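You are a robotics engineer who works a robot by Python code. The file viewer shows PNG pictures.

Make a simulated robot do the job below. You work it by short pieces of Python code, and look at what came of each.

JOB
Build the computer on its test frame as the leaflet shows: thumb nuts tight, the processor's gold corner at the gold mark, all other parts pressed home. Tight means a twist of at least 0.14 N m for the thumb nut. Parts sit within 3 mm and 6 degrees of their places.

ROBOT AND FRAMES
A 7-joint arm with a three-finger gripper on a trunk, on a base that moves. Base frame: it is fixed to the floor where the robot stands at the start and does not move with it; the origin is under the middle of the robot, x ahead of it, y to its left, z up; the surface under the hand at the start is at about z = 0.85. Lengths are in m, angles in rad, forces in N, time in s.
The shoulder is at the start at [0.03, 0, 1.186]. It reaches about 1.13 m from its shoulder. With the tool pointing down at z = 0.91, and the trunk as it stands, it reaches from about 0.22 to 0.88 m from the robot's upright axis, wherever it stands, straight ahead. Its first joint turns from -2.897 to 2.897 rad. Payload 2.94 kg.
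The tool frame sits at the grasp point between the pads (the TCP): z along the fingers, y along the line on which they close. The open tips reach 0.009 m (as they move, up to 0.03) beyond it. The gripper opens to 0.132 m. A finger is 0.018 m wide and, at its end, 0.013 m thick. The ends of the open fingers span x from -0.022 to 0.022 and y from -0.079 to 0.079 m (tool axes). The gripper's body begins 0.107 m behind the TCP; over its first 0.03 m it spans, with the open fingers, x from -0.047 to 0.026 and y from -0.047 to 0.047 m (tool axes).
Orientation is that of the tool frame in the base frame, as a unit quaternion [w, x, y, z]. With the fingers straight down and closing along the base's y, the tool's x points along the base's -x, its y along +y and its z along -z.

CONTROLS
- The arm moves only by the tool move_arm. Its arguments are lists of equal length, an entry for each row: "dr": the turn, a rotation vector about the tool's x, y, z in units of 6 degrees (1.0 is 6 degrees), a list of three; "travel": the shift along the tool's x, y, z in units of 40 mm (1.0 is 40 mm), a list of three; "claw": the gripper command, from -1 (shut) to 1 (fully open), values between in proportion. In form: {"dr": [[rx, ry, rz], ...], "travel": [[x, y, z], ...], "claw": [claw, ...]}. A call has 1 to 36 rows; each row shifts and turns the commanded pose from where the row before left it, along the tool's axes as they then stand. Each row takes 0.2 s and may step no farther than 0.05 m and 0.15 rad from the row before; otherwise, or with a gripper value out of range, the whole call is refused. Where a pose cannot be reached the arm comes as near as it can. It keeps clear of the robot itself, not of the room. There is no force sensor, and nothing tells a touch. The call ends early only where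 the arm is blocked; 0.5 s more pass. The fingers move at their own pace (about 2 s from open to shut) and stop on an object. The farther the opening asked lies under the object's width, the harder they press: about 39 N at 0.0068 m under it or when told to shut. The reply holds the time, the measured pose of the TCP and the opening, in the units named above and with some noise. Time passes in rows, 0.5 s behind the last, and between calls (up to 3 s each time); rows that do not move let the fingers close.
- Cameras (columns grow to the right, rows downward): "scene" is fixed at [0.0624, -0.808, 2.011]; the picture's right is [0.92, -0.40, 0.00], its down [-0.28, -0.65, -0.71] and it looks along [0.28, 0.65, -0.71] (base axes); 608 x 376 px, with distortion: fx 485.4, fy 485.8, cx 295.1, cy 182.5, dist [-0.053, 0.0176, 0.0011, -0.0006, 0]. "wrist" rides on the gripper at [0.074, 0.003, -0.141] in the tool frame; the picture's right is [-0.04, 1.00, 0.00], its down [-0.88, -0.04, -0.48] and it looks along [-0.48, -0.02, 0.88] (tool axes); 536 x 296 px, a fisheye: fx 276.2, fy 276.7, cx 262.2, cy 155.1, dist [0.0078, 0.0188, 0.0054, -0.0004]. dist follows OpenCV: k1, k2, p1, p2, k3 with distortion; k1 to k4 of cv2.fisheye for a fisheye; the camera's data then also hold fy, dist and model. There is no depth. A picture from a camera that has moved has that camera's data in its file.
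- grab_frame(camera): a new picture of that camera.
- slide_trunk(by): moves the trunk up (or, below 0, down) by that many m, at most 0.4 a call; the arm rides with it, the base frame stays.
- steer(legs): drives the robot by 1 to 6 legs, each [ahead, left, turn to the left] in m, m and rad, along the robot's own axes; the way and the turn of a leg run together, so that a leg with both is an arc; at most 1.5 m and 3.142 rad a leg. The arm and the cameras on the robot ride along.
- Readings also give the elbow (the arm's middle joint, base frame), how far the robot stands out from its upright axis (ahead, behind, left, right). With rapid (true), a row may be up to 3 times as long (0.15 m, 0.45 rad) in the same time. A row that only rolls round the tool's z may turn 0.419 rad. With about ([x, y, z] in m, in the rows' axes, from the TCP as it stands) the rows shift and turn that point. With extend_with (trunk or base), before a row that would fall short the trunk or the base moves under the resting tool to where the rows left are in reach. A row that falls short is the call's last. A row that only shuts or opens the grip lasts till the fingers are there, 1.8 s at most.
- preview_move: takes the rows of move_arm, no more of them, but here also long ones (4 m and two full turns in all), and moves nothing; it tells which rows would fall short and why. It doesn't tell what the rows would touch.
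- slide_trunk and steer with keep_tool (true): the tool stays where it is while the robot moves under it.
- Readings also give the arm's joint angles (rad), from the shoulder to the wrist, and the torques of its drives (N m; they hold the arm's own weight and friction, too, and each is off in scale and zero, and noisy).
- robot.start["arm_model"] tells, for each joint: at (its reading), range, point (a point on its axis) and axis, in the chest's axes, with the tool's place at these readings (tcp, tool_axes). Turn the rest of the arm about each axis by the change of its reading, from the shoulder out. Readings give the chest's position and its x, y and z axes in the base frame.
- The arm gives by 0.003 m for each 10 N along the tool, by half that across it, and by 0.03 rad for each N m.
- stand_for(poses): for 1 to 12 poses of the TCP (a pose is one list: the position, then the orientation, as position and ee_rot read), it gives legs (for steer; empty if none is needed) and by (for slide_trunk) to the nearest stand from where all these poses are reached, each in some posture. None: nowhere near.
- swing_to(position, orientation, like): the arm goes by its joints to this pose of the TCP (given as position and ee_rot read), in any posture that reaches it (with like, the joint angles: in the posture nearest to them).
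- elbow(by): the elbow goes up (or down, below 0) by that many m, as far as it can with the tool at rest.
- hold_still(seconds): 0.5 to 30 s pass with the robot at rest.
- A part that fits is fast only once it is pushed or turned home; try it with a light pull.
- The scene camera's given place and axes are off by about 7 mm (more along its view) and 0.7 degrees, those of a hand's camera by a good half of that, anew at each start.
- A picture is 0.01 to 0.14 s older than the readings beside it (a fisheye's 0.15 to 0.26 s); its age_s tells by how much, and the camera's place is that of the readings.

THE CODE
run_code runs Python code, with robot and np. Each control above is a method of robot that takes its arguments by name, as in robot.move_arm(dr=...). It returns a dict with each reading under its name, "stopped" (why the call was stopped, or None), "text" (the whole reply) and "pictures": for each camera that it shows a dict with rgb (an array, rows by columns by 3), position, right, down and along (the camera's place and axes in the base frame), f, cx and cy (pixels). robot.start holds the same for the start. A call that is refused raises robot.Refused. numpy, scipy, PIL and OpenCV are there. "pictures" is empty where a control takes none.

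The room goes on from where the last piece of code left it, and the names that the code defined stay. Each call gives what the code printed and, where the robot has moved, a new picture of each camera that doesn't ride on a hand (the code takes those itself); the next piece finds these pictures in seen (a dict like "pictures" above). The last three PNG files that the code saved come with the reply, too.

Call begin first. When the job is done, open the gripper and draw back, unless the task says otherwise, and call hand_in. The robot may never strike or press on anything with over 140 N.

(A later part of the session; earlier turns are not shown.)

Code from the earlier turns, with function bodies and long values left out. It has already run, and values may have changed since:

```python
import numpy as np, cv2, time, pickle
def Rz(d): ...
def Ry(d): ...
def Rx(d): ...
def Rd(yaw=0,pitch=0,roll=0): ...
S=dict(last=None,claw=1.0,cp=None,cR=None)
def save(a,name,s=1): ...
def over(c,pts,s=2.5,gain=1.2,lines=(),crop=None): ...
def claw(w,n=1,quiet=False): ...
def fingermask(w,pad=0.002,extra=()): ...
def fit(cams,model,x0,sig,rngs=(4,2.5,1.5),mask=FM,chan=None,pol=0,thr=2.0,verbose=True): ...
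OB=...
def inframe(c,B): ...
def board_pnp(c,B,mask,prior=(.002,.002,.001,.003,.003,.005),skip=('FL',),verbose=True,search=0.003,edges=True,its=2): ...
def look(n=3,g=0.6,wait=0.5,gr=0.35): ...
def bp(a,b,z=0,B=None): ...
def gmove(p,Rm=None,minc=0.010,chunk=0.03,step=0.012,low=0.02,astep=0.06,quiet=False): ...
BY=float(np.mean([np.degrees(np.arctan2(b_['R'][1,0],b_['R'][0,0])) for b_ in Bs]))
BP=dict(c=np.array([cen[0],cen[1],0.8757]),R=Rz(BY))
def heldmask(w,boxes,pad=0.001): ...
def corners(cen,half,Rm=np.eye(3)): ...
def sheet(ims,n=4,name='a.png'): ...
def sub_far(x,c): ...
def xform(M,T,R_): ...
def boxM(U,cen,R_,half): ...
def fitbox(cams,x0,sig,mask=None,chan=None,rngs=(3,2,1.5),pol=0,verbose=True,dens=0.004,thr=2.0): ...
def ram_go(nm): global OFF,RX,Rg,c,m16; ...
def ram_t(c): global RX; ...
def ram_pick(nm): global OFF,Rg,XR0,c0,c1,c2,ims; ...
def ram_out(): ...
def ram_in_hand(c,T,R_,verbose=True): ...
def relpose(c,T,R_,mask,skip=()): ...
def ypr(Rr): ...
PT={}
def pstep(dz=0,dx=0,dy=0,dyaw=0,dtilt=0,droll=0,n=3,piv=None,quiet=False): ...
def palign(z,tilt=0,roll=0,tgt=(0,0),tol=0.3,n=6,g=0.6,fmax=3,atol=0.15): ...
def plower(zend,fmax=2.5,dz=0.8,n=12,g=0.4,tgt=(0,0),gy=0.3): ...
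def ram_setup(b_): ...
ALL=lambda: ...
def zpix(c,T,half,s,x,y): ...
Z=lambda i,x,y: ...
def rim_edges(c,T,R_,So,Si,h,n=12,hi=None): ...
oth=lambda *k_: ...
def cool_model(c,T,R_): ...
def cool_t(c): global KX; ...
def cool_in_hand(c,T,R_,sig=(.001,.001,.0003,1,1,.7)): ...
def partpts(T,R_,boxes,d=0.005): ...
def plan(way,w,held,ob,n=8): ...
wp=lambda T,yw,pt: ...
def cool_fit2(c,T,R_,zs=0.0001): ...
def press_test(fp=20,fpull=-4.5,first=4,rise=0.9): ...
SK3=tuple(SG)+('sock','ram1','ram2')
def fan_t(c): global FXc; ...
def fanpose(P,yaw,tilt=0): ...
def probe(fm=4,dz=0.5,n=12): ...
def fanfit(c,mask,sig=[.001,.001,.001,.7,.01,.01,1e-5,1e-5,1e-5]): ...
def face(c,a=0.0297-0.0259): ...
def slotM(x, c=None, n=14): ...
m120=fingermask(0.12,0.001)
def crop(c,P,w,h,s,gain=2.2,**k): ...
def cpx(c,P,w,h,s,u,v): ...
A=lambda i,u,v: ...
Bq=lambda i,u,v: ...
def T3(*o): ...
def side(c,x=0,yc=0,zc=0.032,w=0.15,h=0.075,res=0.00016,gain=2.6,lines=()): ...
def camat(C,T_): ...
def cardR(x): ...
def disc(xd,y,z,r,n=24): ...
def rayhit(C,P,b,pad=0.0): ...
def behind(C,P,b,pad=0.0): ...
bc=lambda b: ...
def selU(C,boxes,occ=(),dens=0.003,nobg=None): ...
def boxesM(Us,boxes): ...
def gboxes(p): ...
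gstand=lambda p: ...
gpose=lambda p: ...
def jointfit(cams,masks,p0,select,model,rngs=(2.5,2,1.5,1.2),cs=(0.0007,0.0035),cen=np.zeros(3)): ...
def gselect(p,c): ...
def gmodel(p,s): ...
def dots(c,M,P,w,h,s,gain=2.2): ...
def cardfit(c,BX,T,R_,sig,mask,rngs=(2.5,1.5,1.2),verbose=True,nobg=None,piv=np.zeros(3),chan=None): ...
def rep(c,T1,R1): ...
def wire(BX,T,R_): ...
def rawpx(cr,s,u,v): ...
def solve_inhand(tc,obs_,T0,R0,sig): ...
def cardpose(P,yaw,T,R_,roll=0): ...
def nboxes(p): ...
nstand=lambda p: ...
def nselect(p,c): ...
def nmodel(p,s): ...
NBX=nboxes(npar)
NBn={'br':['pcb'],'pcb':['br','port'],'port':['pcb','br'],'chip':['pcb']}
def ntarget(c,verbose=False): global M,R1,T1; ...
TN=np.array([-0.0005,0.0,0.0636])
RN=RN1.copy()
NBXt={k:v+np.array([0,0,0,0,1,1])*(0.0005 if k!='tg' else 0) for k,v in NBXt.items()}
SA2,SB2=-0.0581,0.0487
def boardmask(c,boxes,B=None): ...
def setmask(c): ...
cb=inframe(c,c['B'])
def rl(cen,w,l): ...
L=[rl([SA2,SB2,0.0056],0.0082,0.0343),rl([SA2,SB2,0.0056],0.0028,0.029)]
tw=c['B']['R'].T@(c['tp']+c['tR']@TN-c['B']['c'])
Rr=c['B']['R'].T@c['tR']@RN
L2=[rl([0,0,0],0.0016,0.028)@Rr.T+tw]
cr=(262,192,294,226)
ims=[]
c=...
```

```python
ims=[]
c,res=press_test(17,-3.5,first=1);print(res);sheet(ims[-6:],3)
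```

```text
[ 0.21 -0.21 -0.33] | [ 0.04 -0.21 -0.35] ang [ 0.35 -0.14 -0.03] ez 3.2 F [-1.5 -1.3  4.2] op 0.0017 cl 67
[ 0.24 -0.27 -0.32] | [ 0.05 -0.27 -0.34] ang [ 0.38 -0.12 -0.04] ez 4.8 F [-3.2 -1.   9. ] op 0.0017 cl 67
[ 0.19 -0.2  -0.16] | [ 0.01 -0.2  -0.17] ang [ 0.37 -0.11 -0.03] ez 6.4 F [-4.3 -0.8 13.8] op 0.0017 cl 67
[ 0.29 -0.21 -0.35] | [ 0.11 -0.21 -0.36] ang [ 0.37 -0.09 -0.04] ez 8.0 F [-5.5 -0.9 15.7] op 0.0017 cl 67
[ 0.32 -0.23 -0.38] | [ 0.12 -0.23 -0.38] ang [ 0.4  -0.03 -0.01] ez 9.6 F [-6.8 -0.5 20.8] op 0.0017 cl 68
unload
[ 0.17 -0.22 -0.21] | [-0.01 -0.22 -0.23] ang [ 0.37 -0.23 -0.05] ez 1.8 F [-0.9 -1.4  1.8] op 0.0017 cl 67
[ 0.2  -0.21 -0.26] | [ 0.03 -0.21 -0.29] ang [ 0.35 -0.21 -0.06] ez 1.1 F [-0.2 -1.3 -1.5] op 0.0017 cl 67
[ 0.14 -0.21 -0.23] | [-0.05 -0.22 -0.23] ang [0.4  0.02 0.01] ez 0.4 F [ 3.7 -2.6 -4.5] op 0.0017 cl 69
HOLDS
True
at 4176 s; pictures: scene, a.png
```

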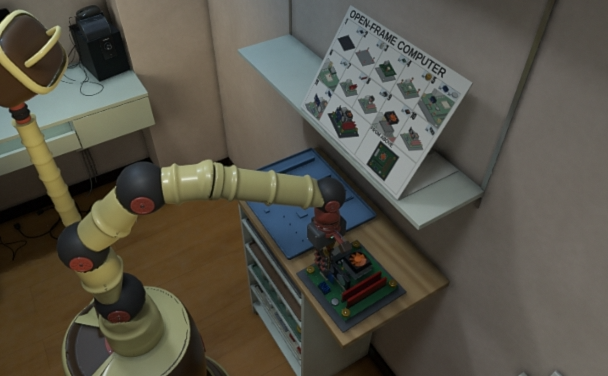

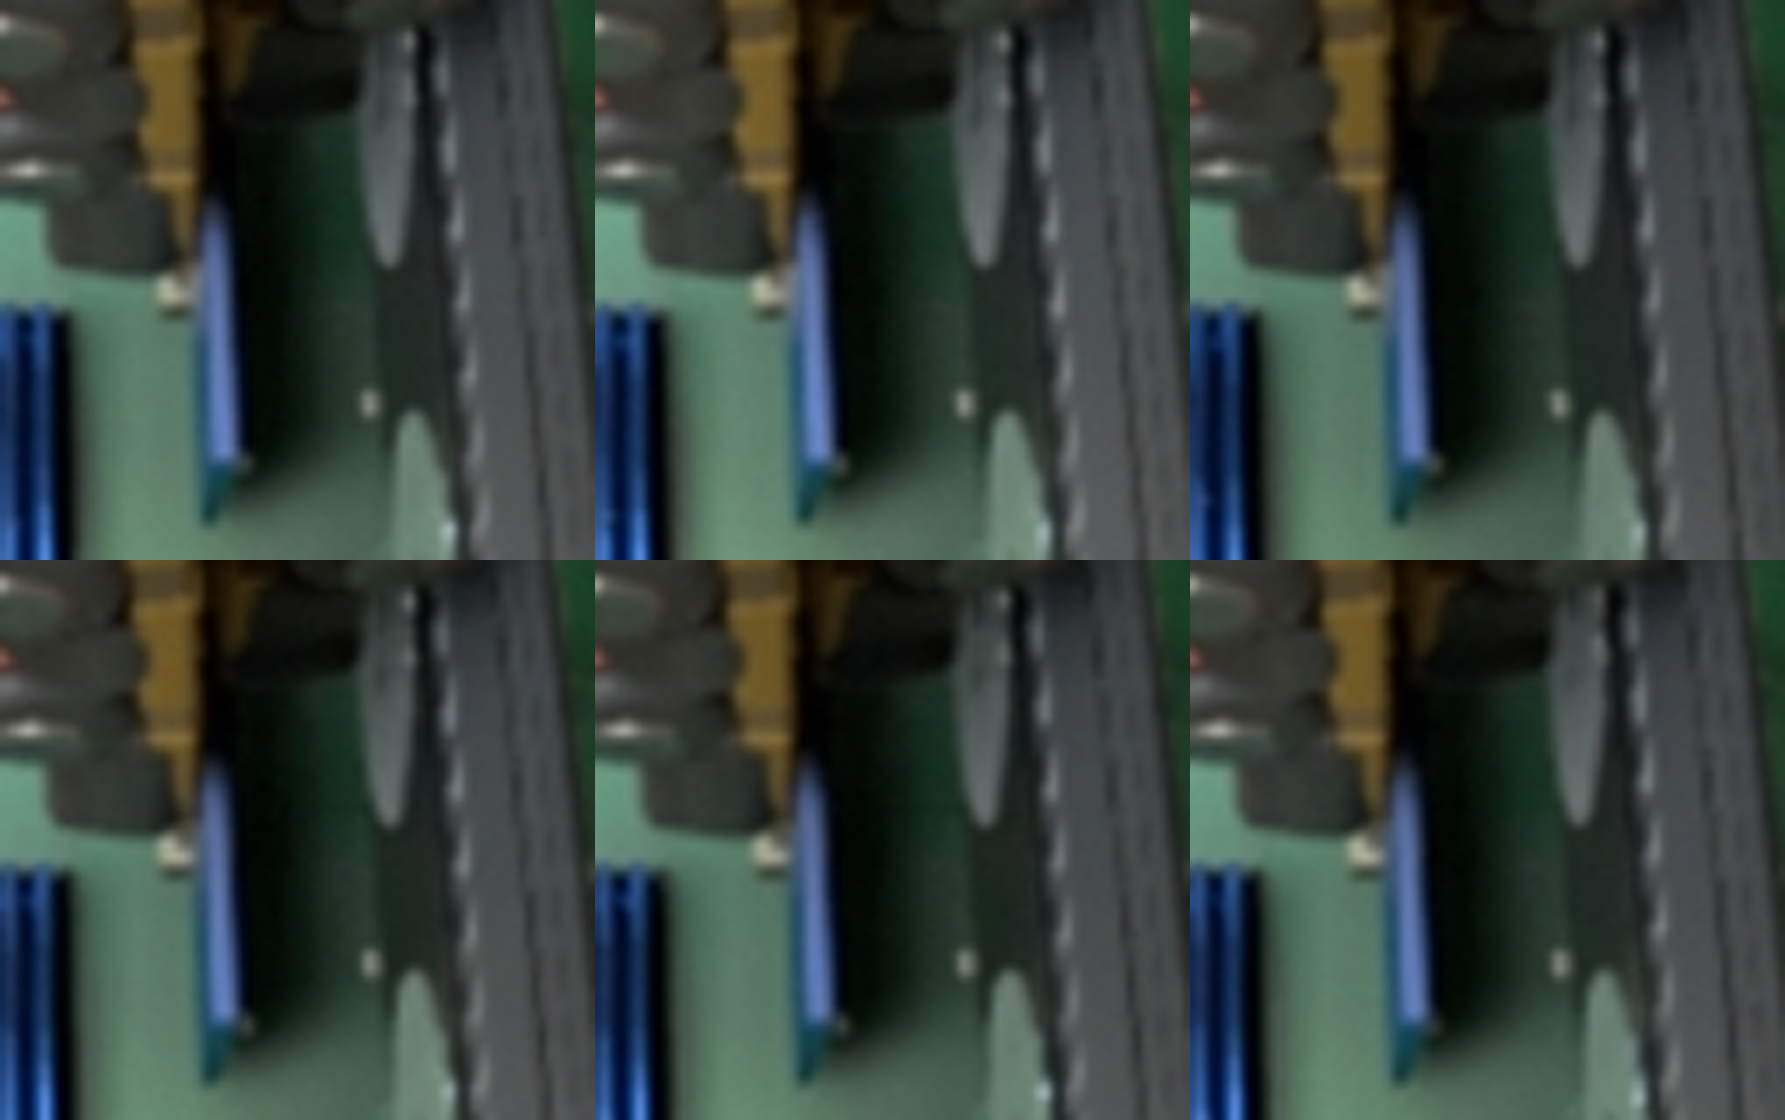

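```python
z0=c['pts'][:,2].mean()
for dz,dx,dy in((-0.4,0.4,-0.2),(-0.5,0.2,0),(-0.4,0,0)):
    c=pstep(dz,dx,dy);print(c['e'].round(1))
    if c['pts'][:,2].mean()>z0+0.8: print('FREE');break
    if c['F'][2]<-6: break
c=pstep(1.5-c['e'][2]);print(c['e'].round(1))
```

```text
[ 0.19 -0.21 -0.21] | [ 0.01 -0.21 -0.26] ang [ 0.36 -0.16 -0.09] ez 0.0 F [ 0.5 -1.5 -5.3] op 0.0017 cl 68
[ 0.3 -0.   0. ]
[ 0.15 -0.2  -0.16] | [-0.03 -0.2  -0.2 ] ang [ 0.36 -0.17 -0.09] ez -0.5 F [ 0.  -1.2 -4.8] op 0.0017 cl 68
[ 0.1 -0.1 -0.5]
[ 0.17 -0.2  -0.29] | [-0.   -0.2  -0.35] ang [ 0.34 -0.19 -0.1 ] ez -1.1 F [-0.  -1.1 -8.2] op 0.0017 cl 67
[ 0.2  0.4 -1.1]
[ 0.2  -0.18 -0.34] | [ 0.02 -0.18 -0.41] ang [ 0.35 -0.12 -0.14] ez 1.5 F [-1.5 -0.9 -1.8] op 0.0017 cl 67
[0.2 0.4 1.5]
at 4179 s; pictures: scene
```

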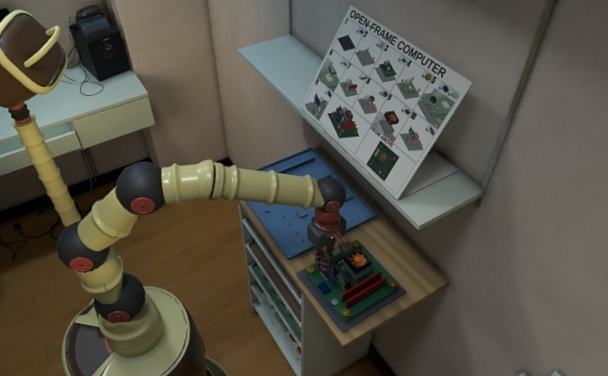

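```python
ims=[]
c=pstep(3.5);c=pstep(-(c['e'][2]-1.6))
claw(0.0054);c=pstep()
for dz in(-3,-4,-5,-6,-8):
    c=pstep(dz,(-0.6-c['q'][0])*0.6 if dz>-5 else -0.8,0)
sheet(ims[-6:],3)
OB['net_in']=(bp(SA2,SB2-0.001,0.027),BY,np.array([0.003,0.039,0.019]));OB['net_br']=(bp(SA2,SB2+0.038,0.03),BY,np.array([0.006,0.001,0.022]))
gmove(S['cp']+Rz(BY)@[-0.003,0,0.025])
```

```text
[ 0.17 -0.19 -0.19] | [-0.03 -0.19 -0.22] ang [ 0.4  -0.08 -0.06] ez 5.0 F [-4.1 -0.6  7.5] op 0.0017 cl 67
[ 0.19 -0.19 -0.31] | [ 0.01 -0.19 -0.33] ang [ 0.37 -0.1  -0.05] ez 1.6 F [-0.3  0.4  1.6] op 0.0017 cl 68
claw 0.0054 t=4182 p [ 0.4475 -0.1251  0.9394] open 0.0017  err mm [-0.1  0.5  1.5] deg [0.08 0.19 0.16] 
[ 0.22 -0.12 -0.27] | [ 0.05 -0.12 -0.31] ang [ 0.35 -0.09 -0.07] ez 1.7 F [-0.7 -0.8  2.1] op 0.0017 cl 68
[-0.52 -0.44  1.73] | [-0.72 -0.45  1.78] ang [ 0.41 -0.15  0.1 ] ez 0.1 F [-2.   0.6 -1.1] op 0.0048 cl 68
[-0.18  0.31  6.49] | [-0.35  0.31  6.51] ang [ 0.35 -0.06  0.04] ez 0.8 F [-0.5  0.2  1.1] op 0.0048 cl 67
[-0.77 -0.53 12.21] | [-0.94 -0.54 12.18] ang [ 0.36  0.18 -0.07] ez 0.8 F [-0.3 -0.1 -0.3] op 0.0048 cl 69
[-1.86 -0.04 17.27] | [-2.02 -0.04 17.23] ang [ 0.34  0.19 -0.09] ez -0.2 F [-0.4  0.   0.4] op 0.0048 cl 70
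[-2.99 -0.6  25.85] | [-3.21 -0.6  25.82] ang [ 0.46  0.26 -0.06] ez 1.6 F [-0.  -0.3 -0.6] op 0.0048 cl 70
gmove min clear 0.074   q [0.234, -0.119, 0.703, 1.248, 0.002, 1.302, -1.974] elbow [0.0366, -0.0318, 1.3232] chest z 0.9406 shelf clear 0.074
at 4190 s; pictures: scene, a.png
```

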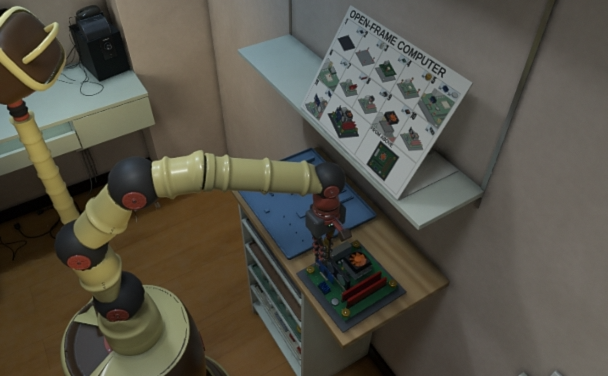

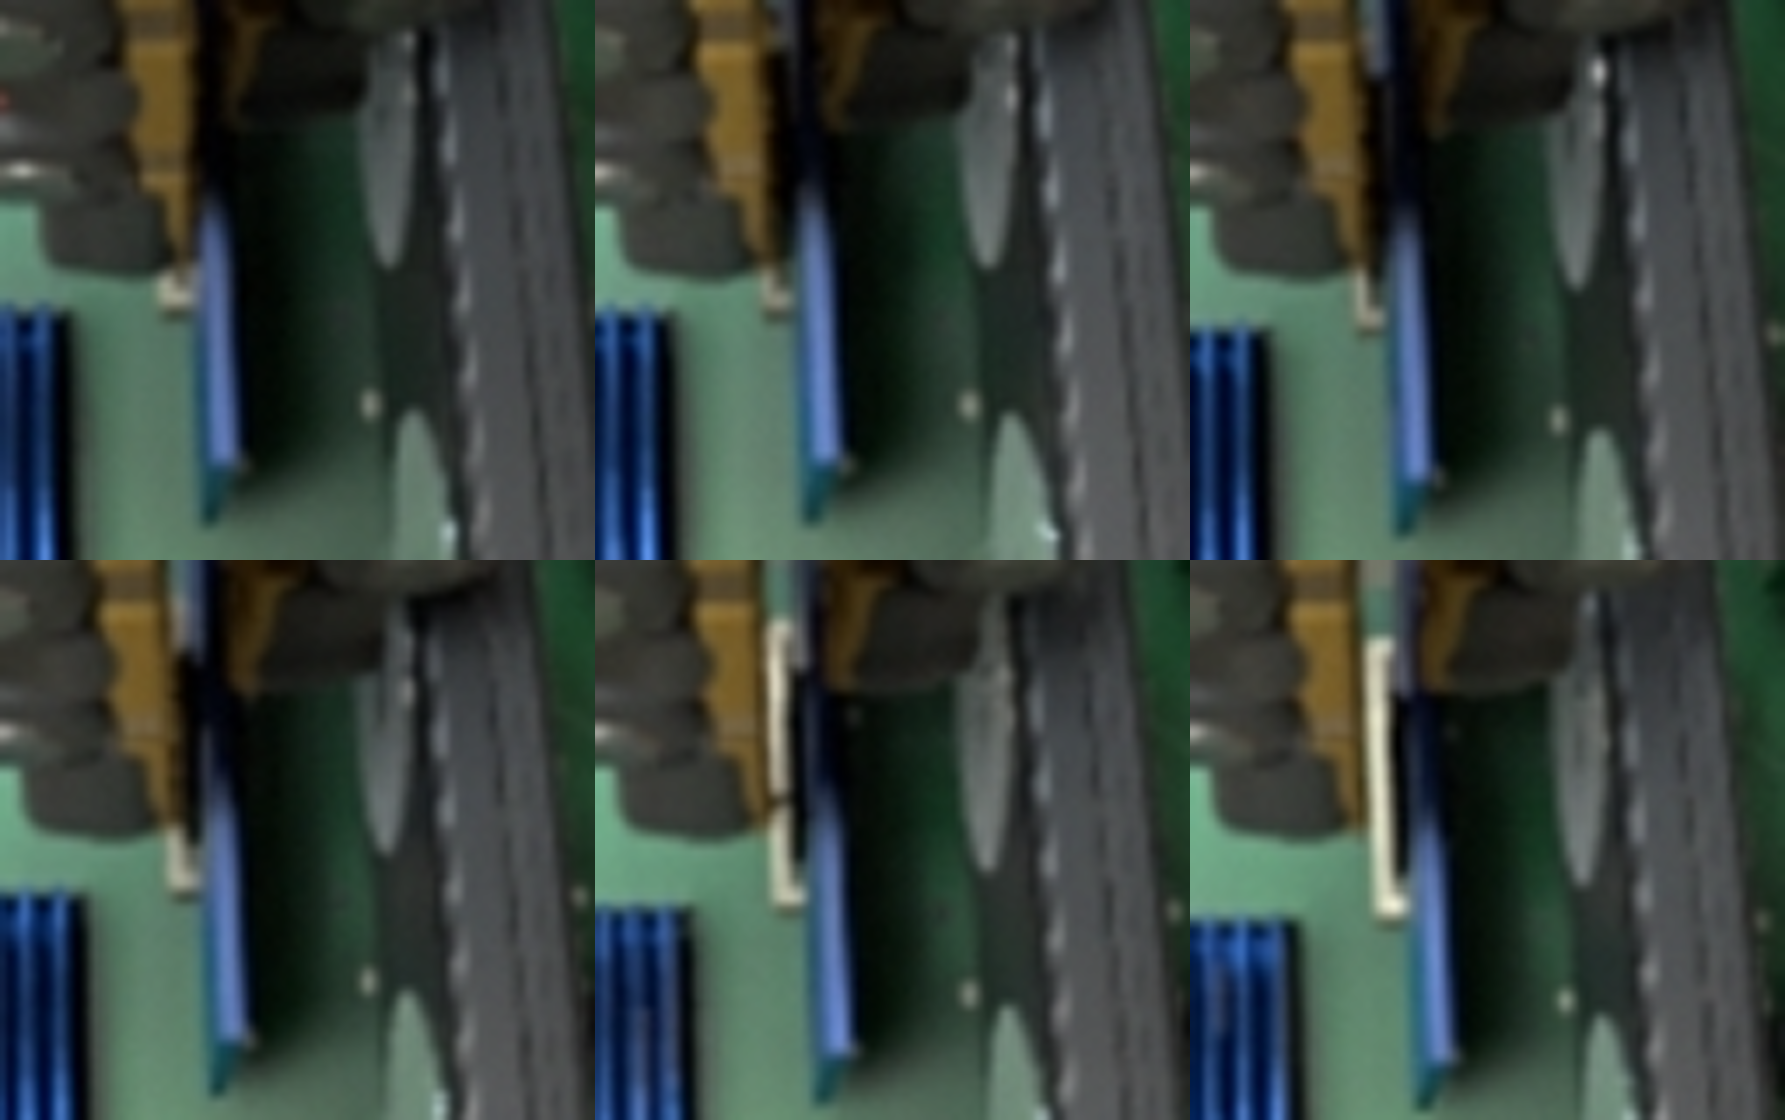

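```python
claw(0.12)
vs=[(bp(-0.058,0.04,0.115),Rd(BY+90,0)),(bp(-0.075,0.025,0.115),Rd(BY+45,10)),(bp(-0.06,0.0,0.125),Rd(BY,5)),(bp(-0.125,0.03,0.085),Rd(BY,45)),(bp(-0.09,0.04,0.11),Rd(BY-45,25)),(bp(-0.055,0.05,0.115),Rd(BY-90,5))]
plan(vs,0.12,None,oth('floor'));XV=[]
for p,Rm in vs:
    gmove(p,Rm,astep=0.1);c=look(6);c['B']=board_pnp(c,BP,m120|boardmask(c,['gpu_in','gpu_pcb','fan','cooler','net_in']),skip=SK3,edges='NFLR');XV.append(c)
sheet([over(c,[],1.75,1.4) for c in XV],2)
```

```text
claw 0.1200 t=4192 p [ 0.441  -0.1261  0.9898] open 0.12  err mm [-0.8  0.4  0.9] deg [ 0.18 -0.05  0.07] 
[ 0.449 -0.133  0.991] obs 43.4 fan shelf 66
[ 0.435 -0.151  0.991] obs 41.2 gpu_pcb shelf 66
[ 0.453 -0.173  1.001] obs 41.2 gpu_pcb shelf 89
[ 0.384 -0.154  0.961] obs 44.9 gpu_br shelf 89
[ 0.417 -0.138  0.986] obs 28.4 gpu_br shelf 181
[ 0.45  -0.123  0.991] obs 27.4 gpu_br shelf 64
gmove min clear 0.064   q [0.244, -0.087, 0.689, 1.22, 0.005, 1.319, -1.976] elbow [0.0443, -0.0333, 1.3244] chest z 0.9406 shelf clear 0.064
board d mm [ 0.54 -0.19 -1.08] deg [ 0.06  0.02 -0.01] blobs 10 med 0.44
gmove min clear 0.073   q [0.365, -0.15, 0.702, 1.297, 0.183, 1.251, -1.363] elbow [0.0217, -0.0421, 1.3314] chest z 0.9406 shelf clear 0.113
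board d mm [ 0.76 -0.21 -0.59] deg [-0.01 -0.    0.09] blobs 10 med 0.27
gmove min clear 0.090   q [0.328, -0.094, 0.653, 1.258, 0.045, 1.239, -0.503] elbow [0.038, -0.0428, 1.3309] chest z 0.9406 shelf clear 0.090
board d mm [ 0.52 -0.79 -0.41] deg [ 0.07 -0.03 -0.01] blobs 10 med 0.36
gmove min clear 0.119   q [0.576, -0.73, 1.021, 1.765, 0.899, 0.658, -1.354] elbow [-0.1266, 0.0254, 1.3073] chest z 0.938 shelf clear 0.327
board d mm [ 0.23 -0.15  0.21] deg [ 0.14 -0.28  0.15] blobs 8 med 0.76
gmove min clear 0.180   q [0.171, -0.354, 0.625, 1.698, -0.267, 0.792, 0.611] elbow [-0.0678, -0.0031, 1.3513] chest z 0.9372 shelf clear 0.180
board d mm [-0.12 -0.38  0.27] deg [0.06 0.08 0.03] blobs 7 med 0.51
gmove min clear 0.063   q [0.185, -0.028, 0.51, 1.382, -0.087, 1.243, 1.255] elbow [0.0401, -0.0237, 1.3411] chest z 0.9377 shelf clear 0.063
board d mm [ 0.09  0.05 -0.63] deg [-0.03  0.08  0.06] blobs 12 med 0.36
at 4222 s; pictures: scene, a.png
```

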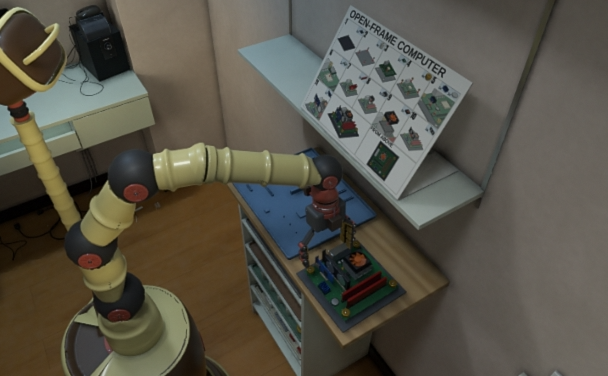

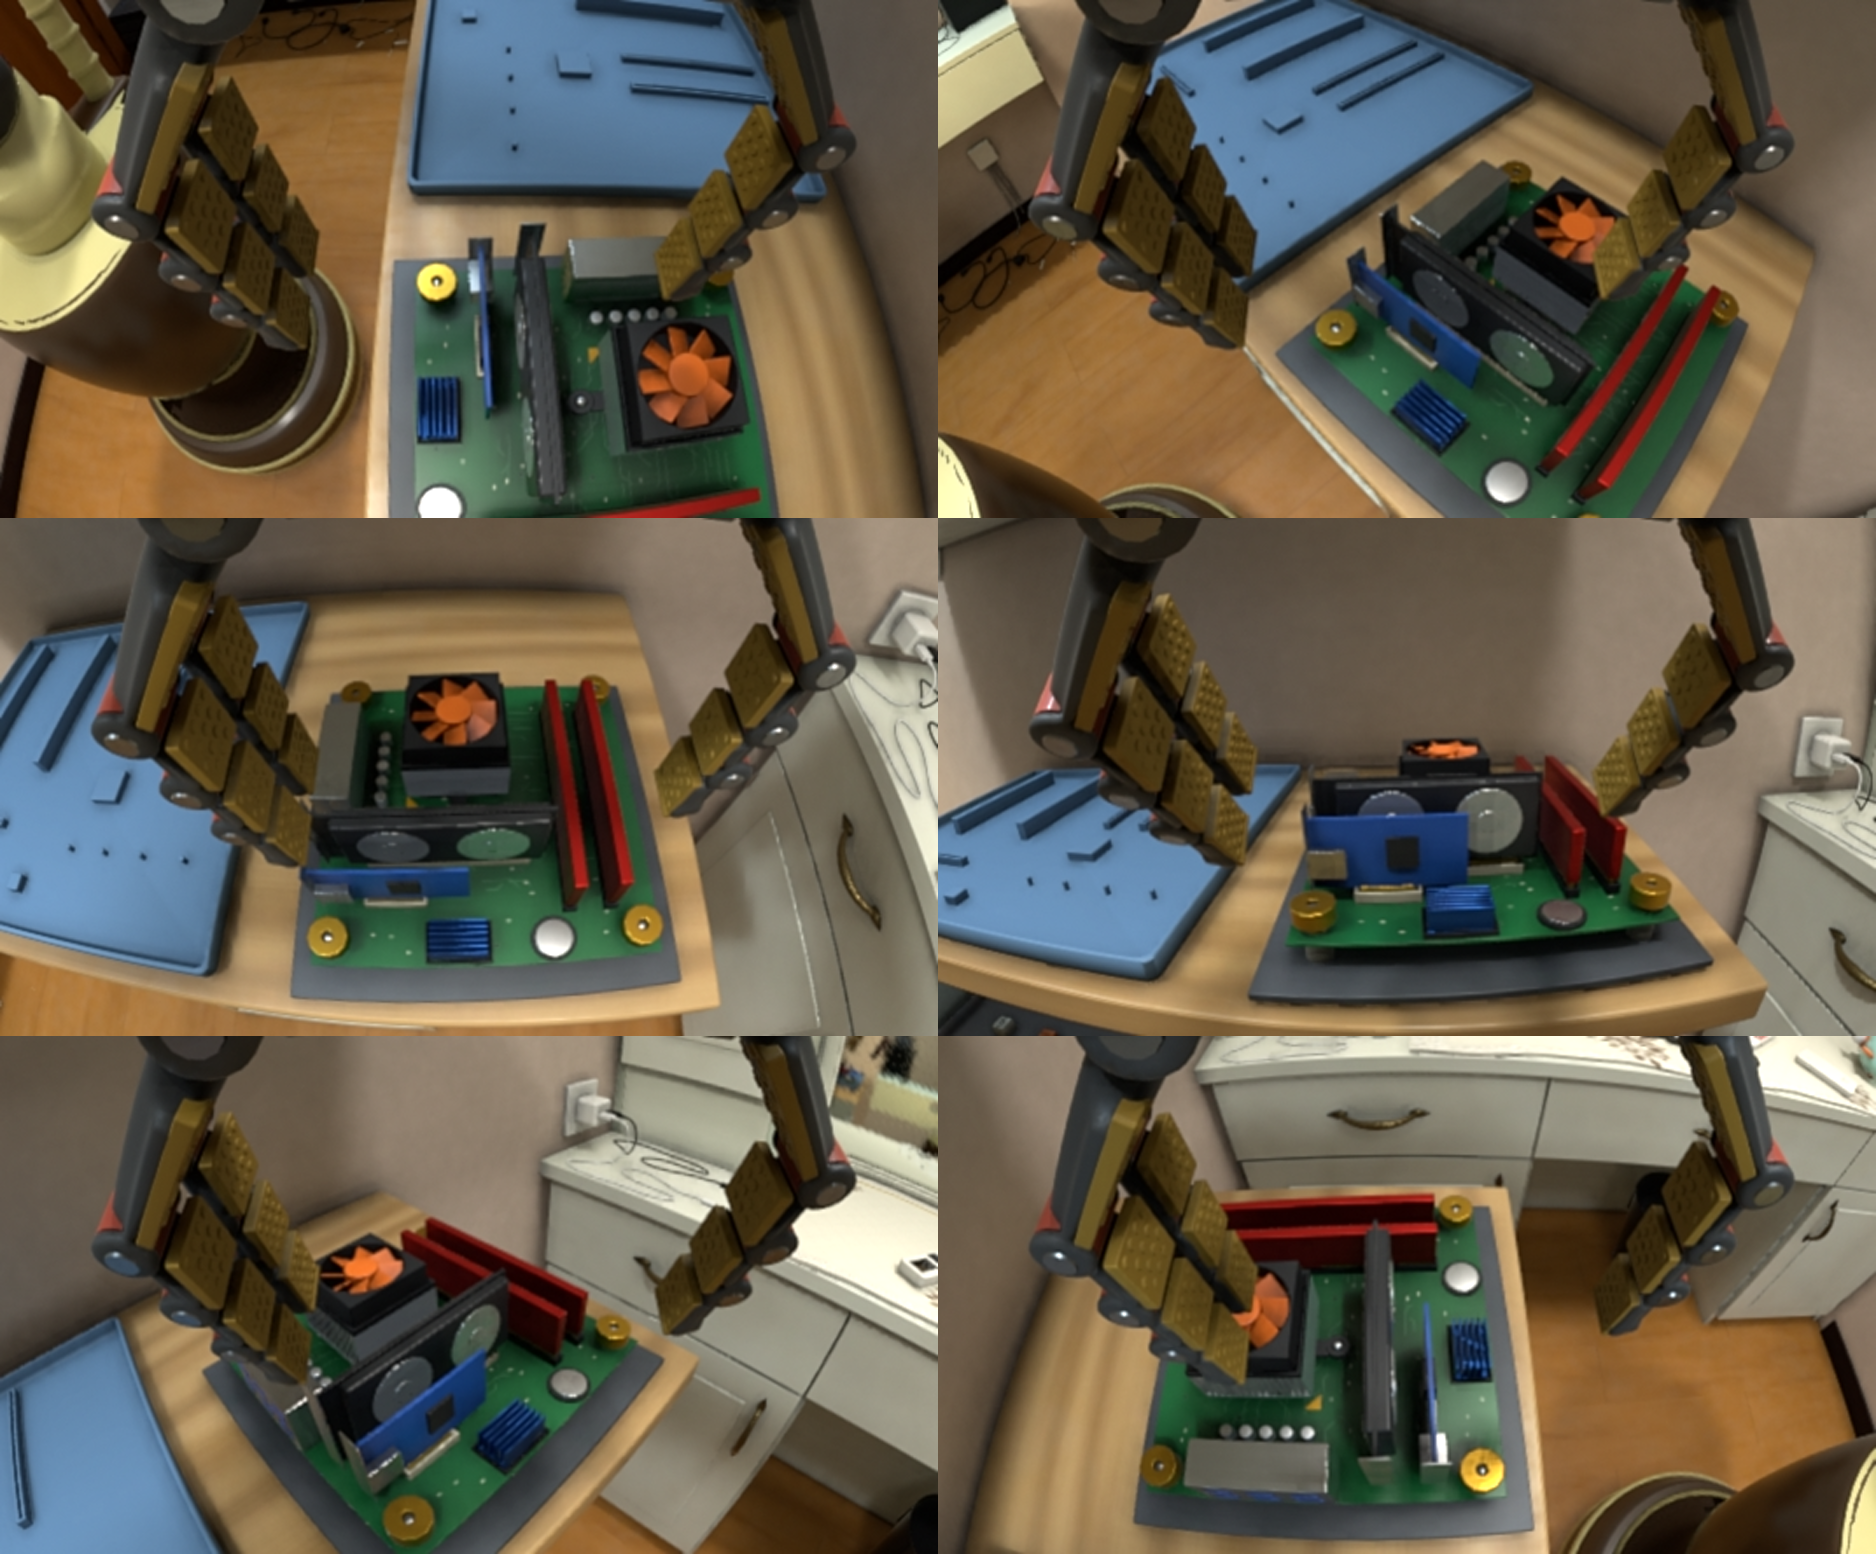

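```python
XB=[inframe(c,c['B']) for c in XV]
T0=np.array([SA2,SB2,0.0008])
def nsel(c): return boxesM(selU(c['position']-T0,{k:NBX[k] for k in NBX},dens=0.002,nobg=NBn),NBX)
Ms={id(c):nsel(c) for c in XB}
x=fit(XB,lambda x,c:xform(Ms[id(c)],T0+x[:3],Rz(x[3])@Ry(x[4])@Rx(x[5])),np.zeros(6),[.001,.001,.001,1,2,1],mask=m120,rngs=(2.5,1.5,1.2));print((x[:3]*1e3).round(2),x[3:].round(2))
Rn_=Rz(x[3])@Ry(x[4])@Rx(x[5])
sheet([dots(XB[i],xform(Ms[id(XB[i])],T0+x[:3],Rn_),T0+[0,0,0.025],120,120,5,1.8) for i in range(6)],3)
save(side(XB[3],SA2-0.0008,yc=SB2,zc=0.025,w=0.11,h=0.06,res=0.0001,gain=1.8),'b.png')
```

```text
fit [-0.0005, -0.0002, 0.001, 0.2952, 0.9031, -0.0942] n 582 med 0.29
[-0.52 -0.22  1.01] [ 0.3   0.9  -0.09]
at 4222 s; pictures: a.png, b.png
```

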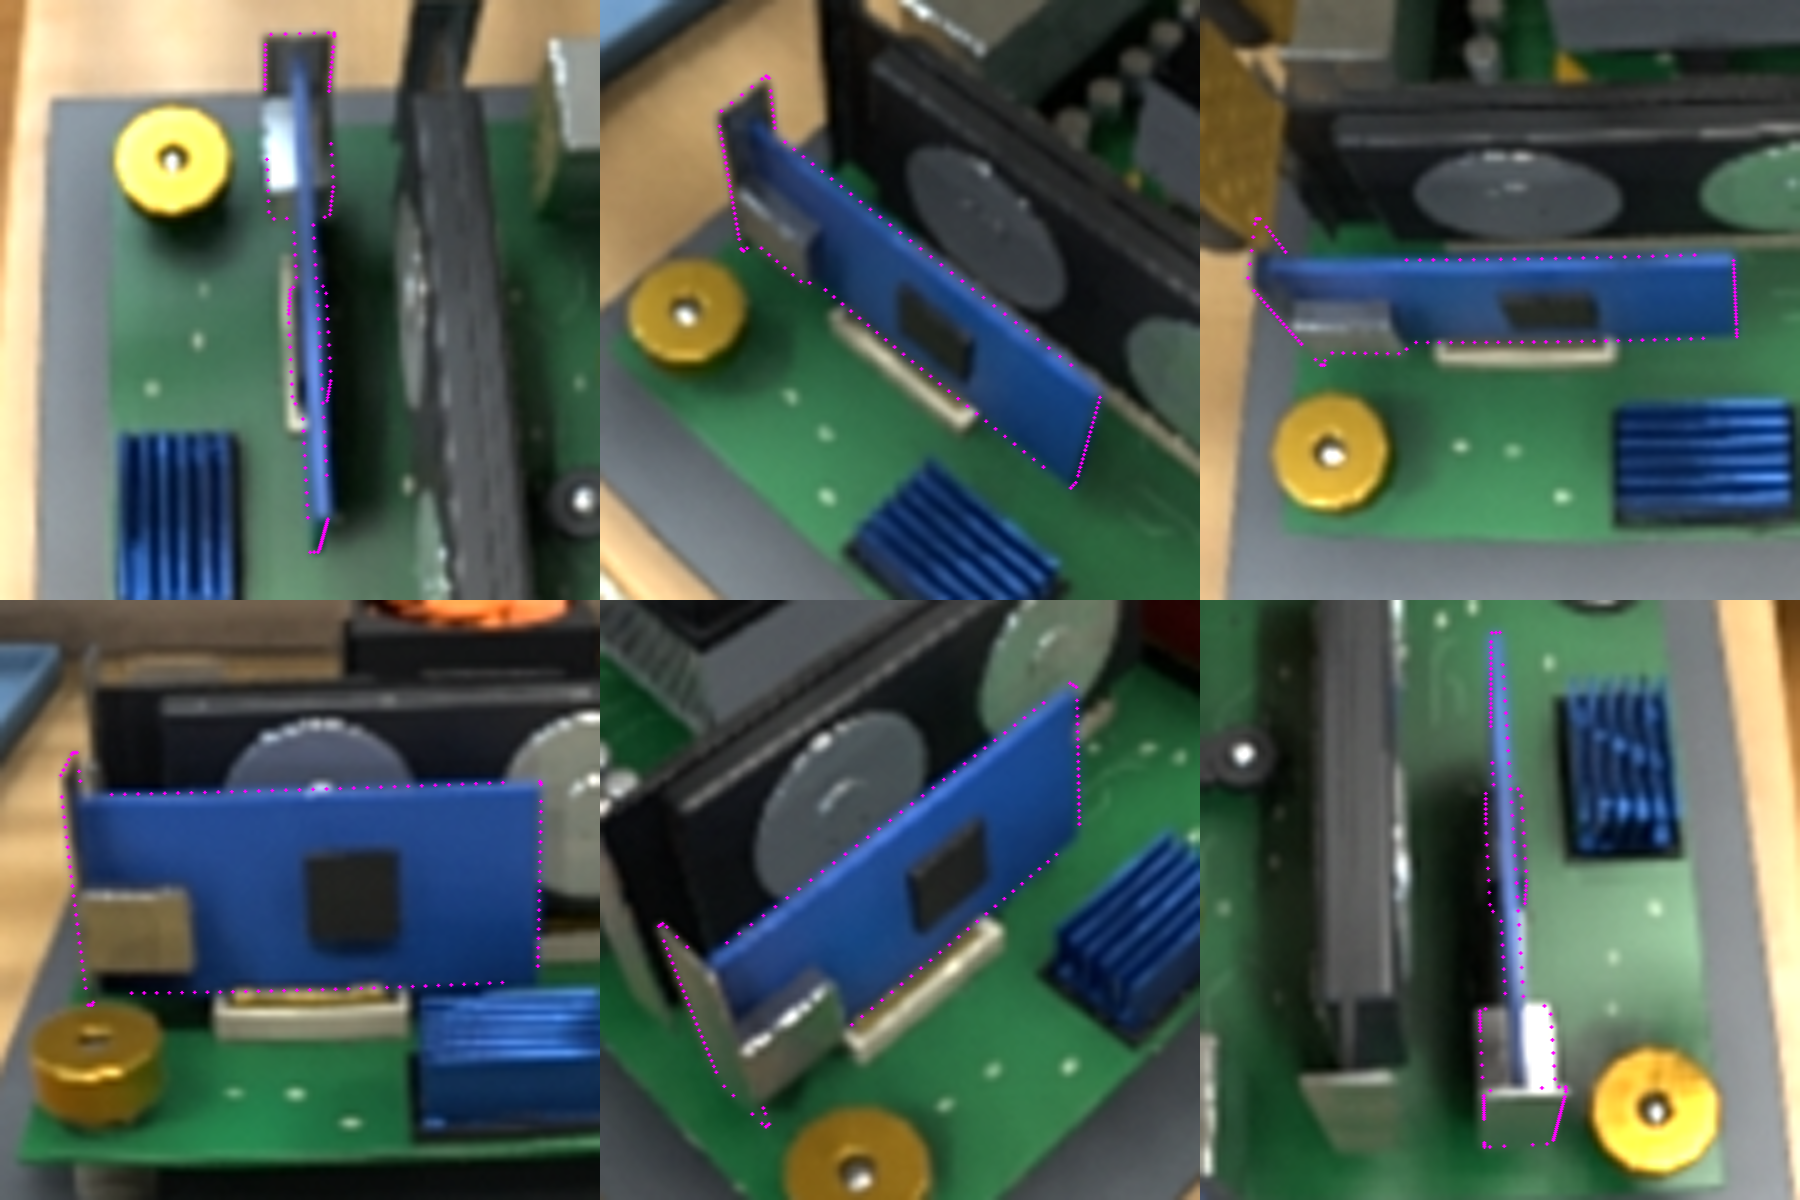

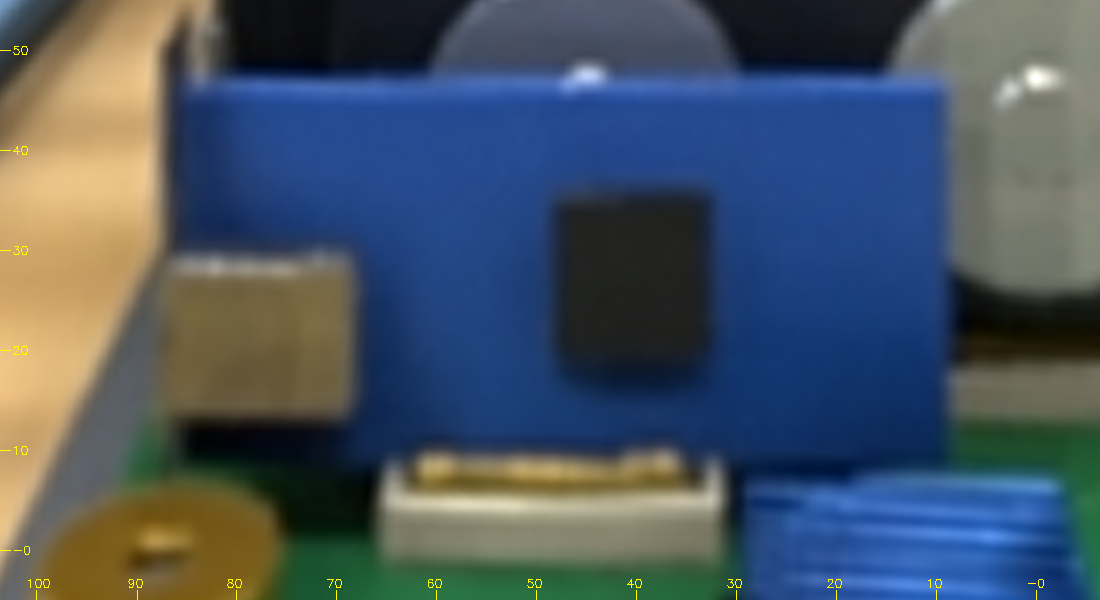

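```python
gmove(bp(-0.07,0.03,0.125),Rd(BY,5),astep=0.1);claw(0.0065,n=3)
p,Rm=cardpose(bp(SA2-0.002,SB2,0.05),BY,TN,RN);gmove(p,Rm,astep=0.1)
p,Rm=cardpose(bp(SA2-0.001,SB2,0.027),BY,TN,RN);gmove(p,Rm);c=look(4);print(c['r']['opening'])
mN=fingermask(0.0065,0.001)
def setmask(c): PT['mask']=mN|boardmask(c,['gpu_in','gpu_pcb','fan','cooler','net_in'])
setmask(c);ims=[]
c,ok=palign(20,tgt=(-0.5,-0.2),n=3,atol=0.45,tol=0.5);setmask(c)
c,ok=palign(12,tgt=(-0.4,-0.2),n=4,atol=0.45,tol=0.4);setmask(c);sheet(ims[-3:],3)
```

```text
gmove min clear 0.070   q [0.291, -0.075, 0.501, 1.433, 0.047, 1.196, -0.469] elbow [0.0194, -0.0322, 1.3464] chest z 0.9377 shelf clear 0.103
claw 0.0065 t=4231 p [ 0.4378 -0.1454  1.0003] open 0.0063  err mm [-0.9 -0.4 -0.4] deg [0.03 0.17 0.19] 
gmove min clear 0.068   q [0.23, -0.005, 0.483, 1.391, -0.003, 1.267, -1.963] elbow [0.0426, -0.0328, 1.341] chest z 0.9377 shelf clear 0.068
gmove min clear 0.067   q [0.229, -0.002, 0.508, 1.412, -0.003, 1.22, -1.96] elbow [0.0495, -0.0308, 1.3382] chest z 0.9377 shelf clear 0.067
0.0063
[-1.3  -1.18 27.  ] | [-1.34 -1.18 26.92] ang [ 0.08 -0.01 -0.17] ez -0.2 F [ 0.1  0.2 -0.5] op 0.0063 cl 67
[-0.74  0.13 19.32] | [-0.73  0.13 19.25] ang [-0.03 -0.74 -0.13] ez 0.0 F [-0.3 -0.   0.3] op 0.0063 cl 68
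[-1.06 -0.15 22.08] | [-1.05 -0.15 22.14] ang [-0.03  0.21  0.12] ez -0.1 F [-0.5  0.1  0.2] op 0.0063 cl 68
[-0.12 -0.28 20.58] | [-0.14 -0.28 20.68] ang [0.04 0.16 0.2 ] ez 0.2 F [-0.7  0.3  0.5] op 0.0063 cl 67
[-0.09 -0.37 20.77] | [-0.12 -0.37 20.86] ang [0.05 0.24 0.19] ez 0.2 F [-0.2  0.   0.1] op 0.0063 cl 67
[ 0.05 -0.2  12.72] | [ 0.08 -0.2  12.79] ang [-0.07  0.08  0.13] ez 0.0 F [-0.6  0.3  0.1] op 0.0063 cl 67
[-0.49 -0.62 12.47] | [-0.49 -0.62 12.53] ang [-0.    0.13  0.12] ez 0.3 F [-0.5 -0.2  0.5] op 0.0063 cl 68
[-0.53 -0.57 11.9 ] | [-0.51 -0.57 11.76] ang [-0.03 -0.15 -0.3 ] ez 0.6 F [-0.2 -0.2  0.3] op 0.0063 cl 66
at 4247 s; pictures: scene, a.png
```

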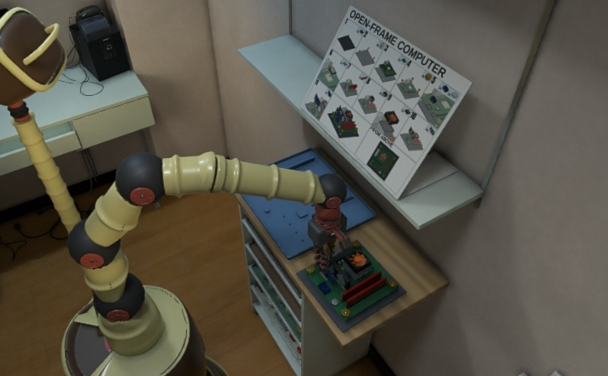

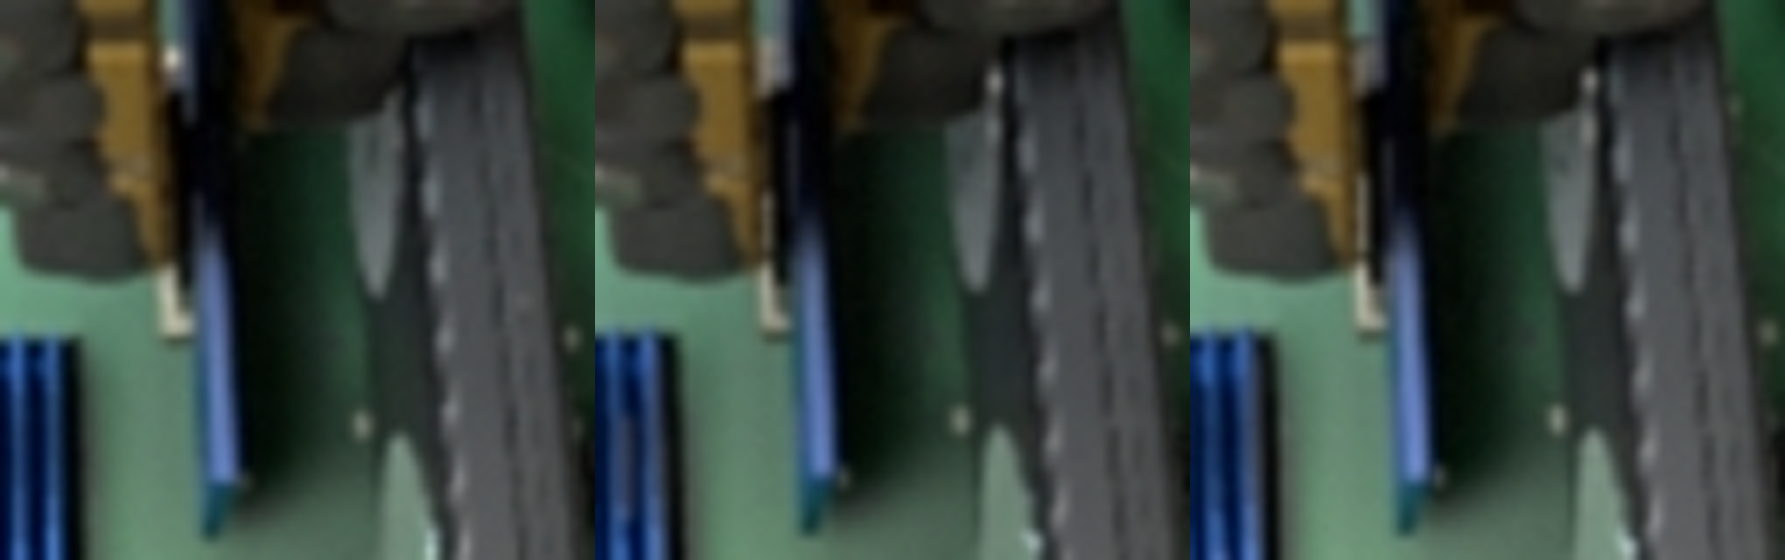

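```python
ims=[]
for i in range(8):
    q=c['q']
    if q[2]<1.3 or c['F'][2]>3: break
    c=pstep(min(2.5,q[2]-0.6),(-0.2-q[0])*0.4,(-0.2-q[1])*0.3,0.05 if c['ang'][0]<0.2 else 0)
setmask(c)
c,ok=palign(0.8,tgt=(0.1,-0.2),n=3,atol=0.5,tol=0.4);print(ok,c['e'].round(1));e_free=c['e'].copy()
sheet(ims[-3:],3)
```

```text
[-0.59  0.03  8.74] | [-0.5   0.03  8.67] ang [-0.18 -0.54 -0.15] ez 0.3 F [-2.   0.1  2.7] op 0.0063 cl 67
[-1.22  0.18  5.41] | [-1.15  0.18  5.35] ang [-0.15 -0.6  -0.13] ez -0.0 F [-1.5 -0.3  0.3] op 0.0063 cl 67
[-0.84 -0.25  4.65] | [-0.83 -0.25  4.49] ang [-0.03 -0.2  -0.33] ez 1.0 F [-2.1  0.5  2. ] op 0.0063 cl 65
[-0.36 -0.48  2.08] | [-0.41 -0.48  1.99] ang [ 0.09 -0.45 -0.17] ez 1.6 F [-2.   0.5  4.4] op 0.0063 cl 66
[-0.29 -0.54  1.89] | [-0.31 -0.54  1.8 ] ang [ 0.03 -0.38 -0.19] ez 1.6 F [-2.   0.5  3.8] op 0.0063 cl 66
False [-0.9 -0.8  1.6]
at 4253 s; pictures: scene, a.png
```

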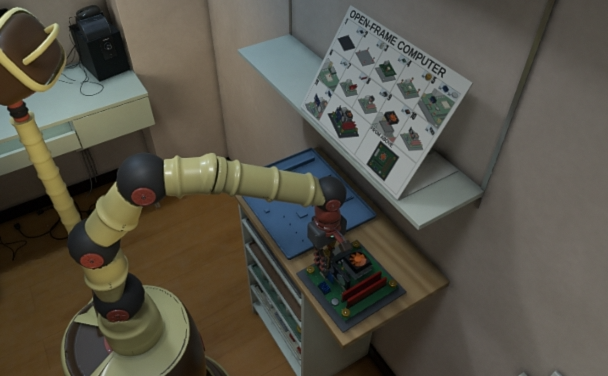

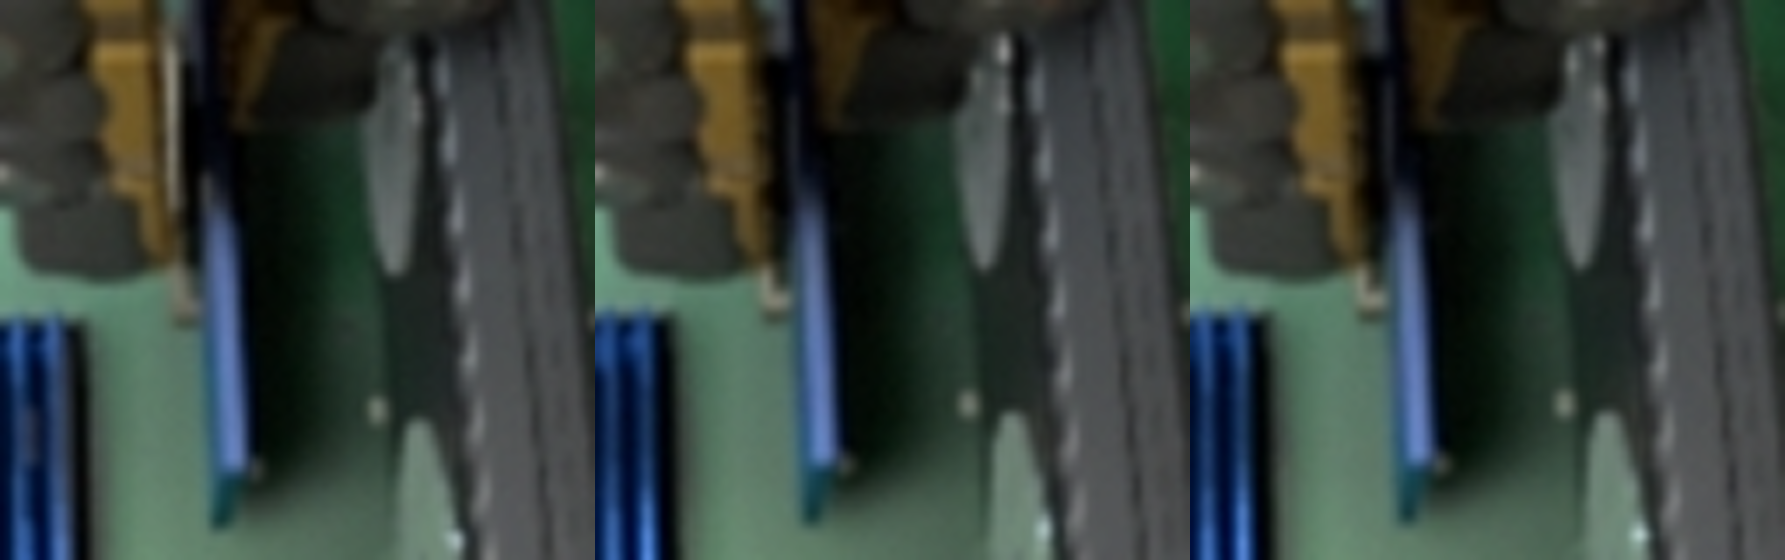

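```python
ims=[]
c=pstep(-1.0,-0.3,0);claw(0.0,n=3);mN=heldmask(0.0017,[[TN+RN@q for q in corners(*bc(b))] for b in NBXt.values()]);setmask(c)
c=pstep();print(c['e'].round(1));z0=c['pts'][:,2].mean();res=None
for i in range(7):
    c=pstep(-0.55,0.15*np.clip(c['F'][0],-2,2));print(c['e'].round(1))
    if c['pts'][:,2].mean()>z0+1.0: res='FREE';break
    if c['F'][2]<-4.5 and c['e'][2]<-1.0: res='HOLDS';break
print(res)
c=pstep(1.0-c['e'][2]);print(c['e'].round(1));sheet(ims[-6:],3)
```

```text
[-0.7  -0.54  2.25] | [-0.69 -0.54  2.16] ang [-0.02 -0.42 -0.17] ez 0.6 F [-1.1 -0.8  2.3] op 0.0063 cl 66
claw 0.0000 t=4255 p [ 0.4475 -0.1256  0.941 ] open 0.0022  err mm [-0.9 -1.5 -0.2] deg [-0.06  0.14  0.05] 
[-0.14 -0.5   1.36] | [-0.22 -0.5   1.25] ang [ 0.17 -0.44 -0.22] ez -0.5 F [ 2.1 -1.  -0.6] op 0.0022 cl 66
[-0.3 -1.7 -0.5]
[-0.24 -0.49  1.55] | [-0.32 -0.49  1.43] ang [ 0.18 -0.53 -0.23] ez -1.0 F [ 0.1 -1.1 -0.8] op 0.0022 cl 66
[-0.5 -1.8 -1. ]
[-0.26 -0.5   1.56] | [-0.36 -0.5   1.47] ang [ 0.2  -0.55 -0.19] ez -1.6 F [ 0.  -1.  -4.6] op 0.0022 cl 66
[-0.6 -2.  -1.6]
HOLDS
[-0.11 -0.51  1.34] | [-0.21 -0.51  1.26] ang [ 0.2  -0.49 -0.17] ez 1.0 F [-1.9 -0.9  3.1] op 0.0022 cl 66
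[-0.6 -2.   1. ]
at 4258 s; pictures: scene, a.png
```

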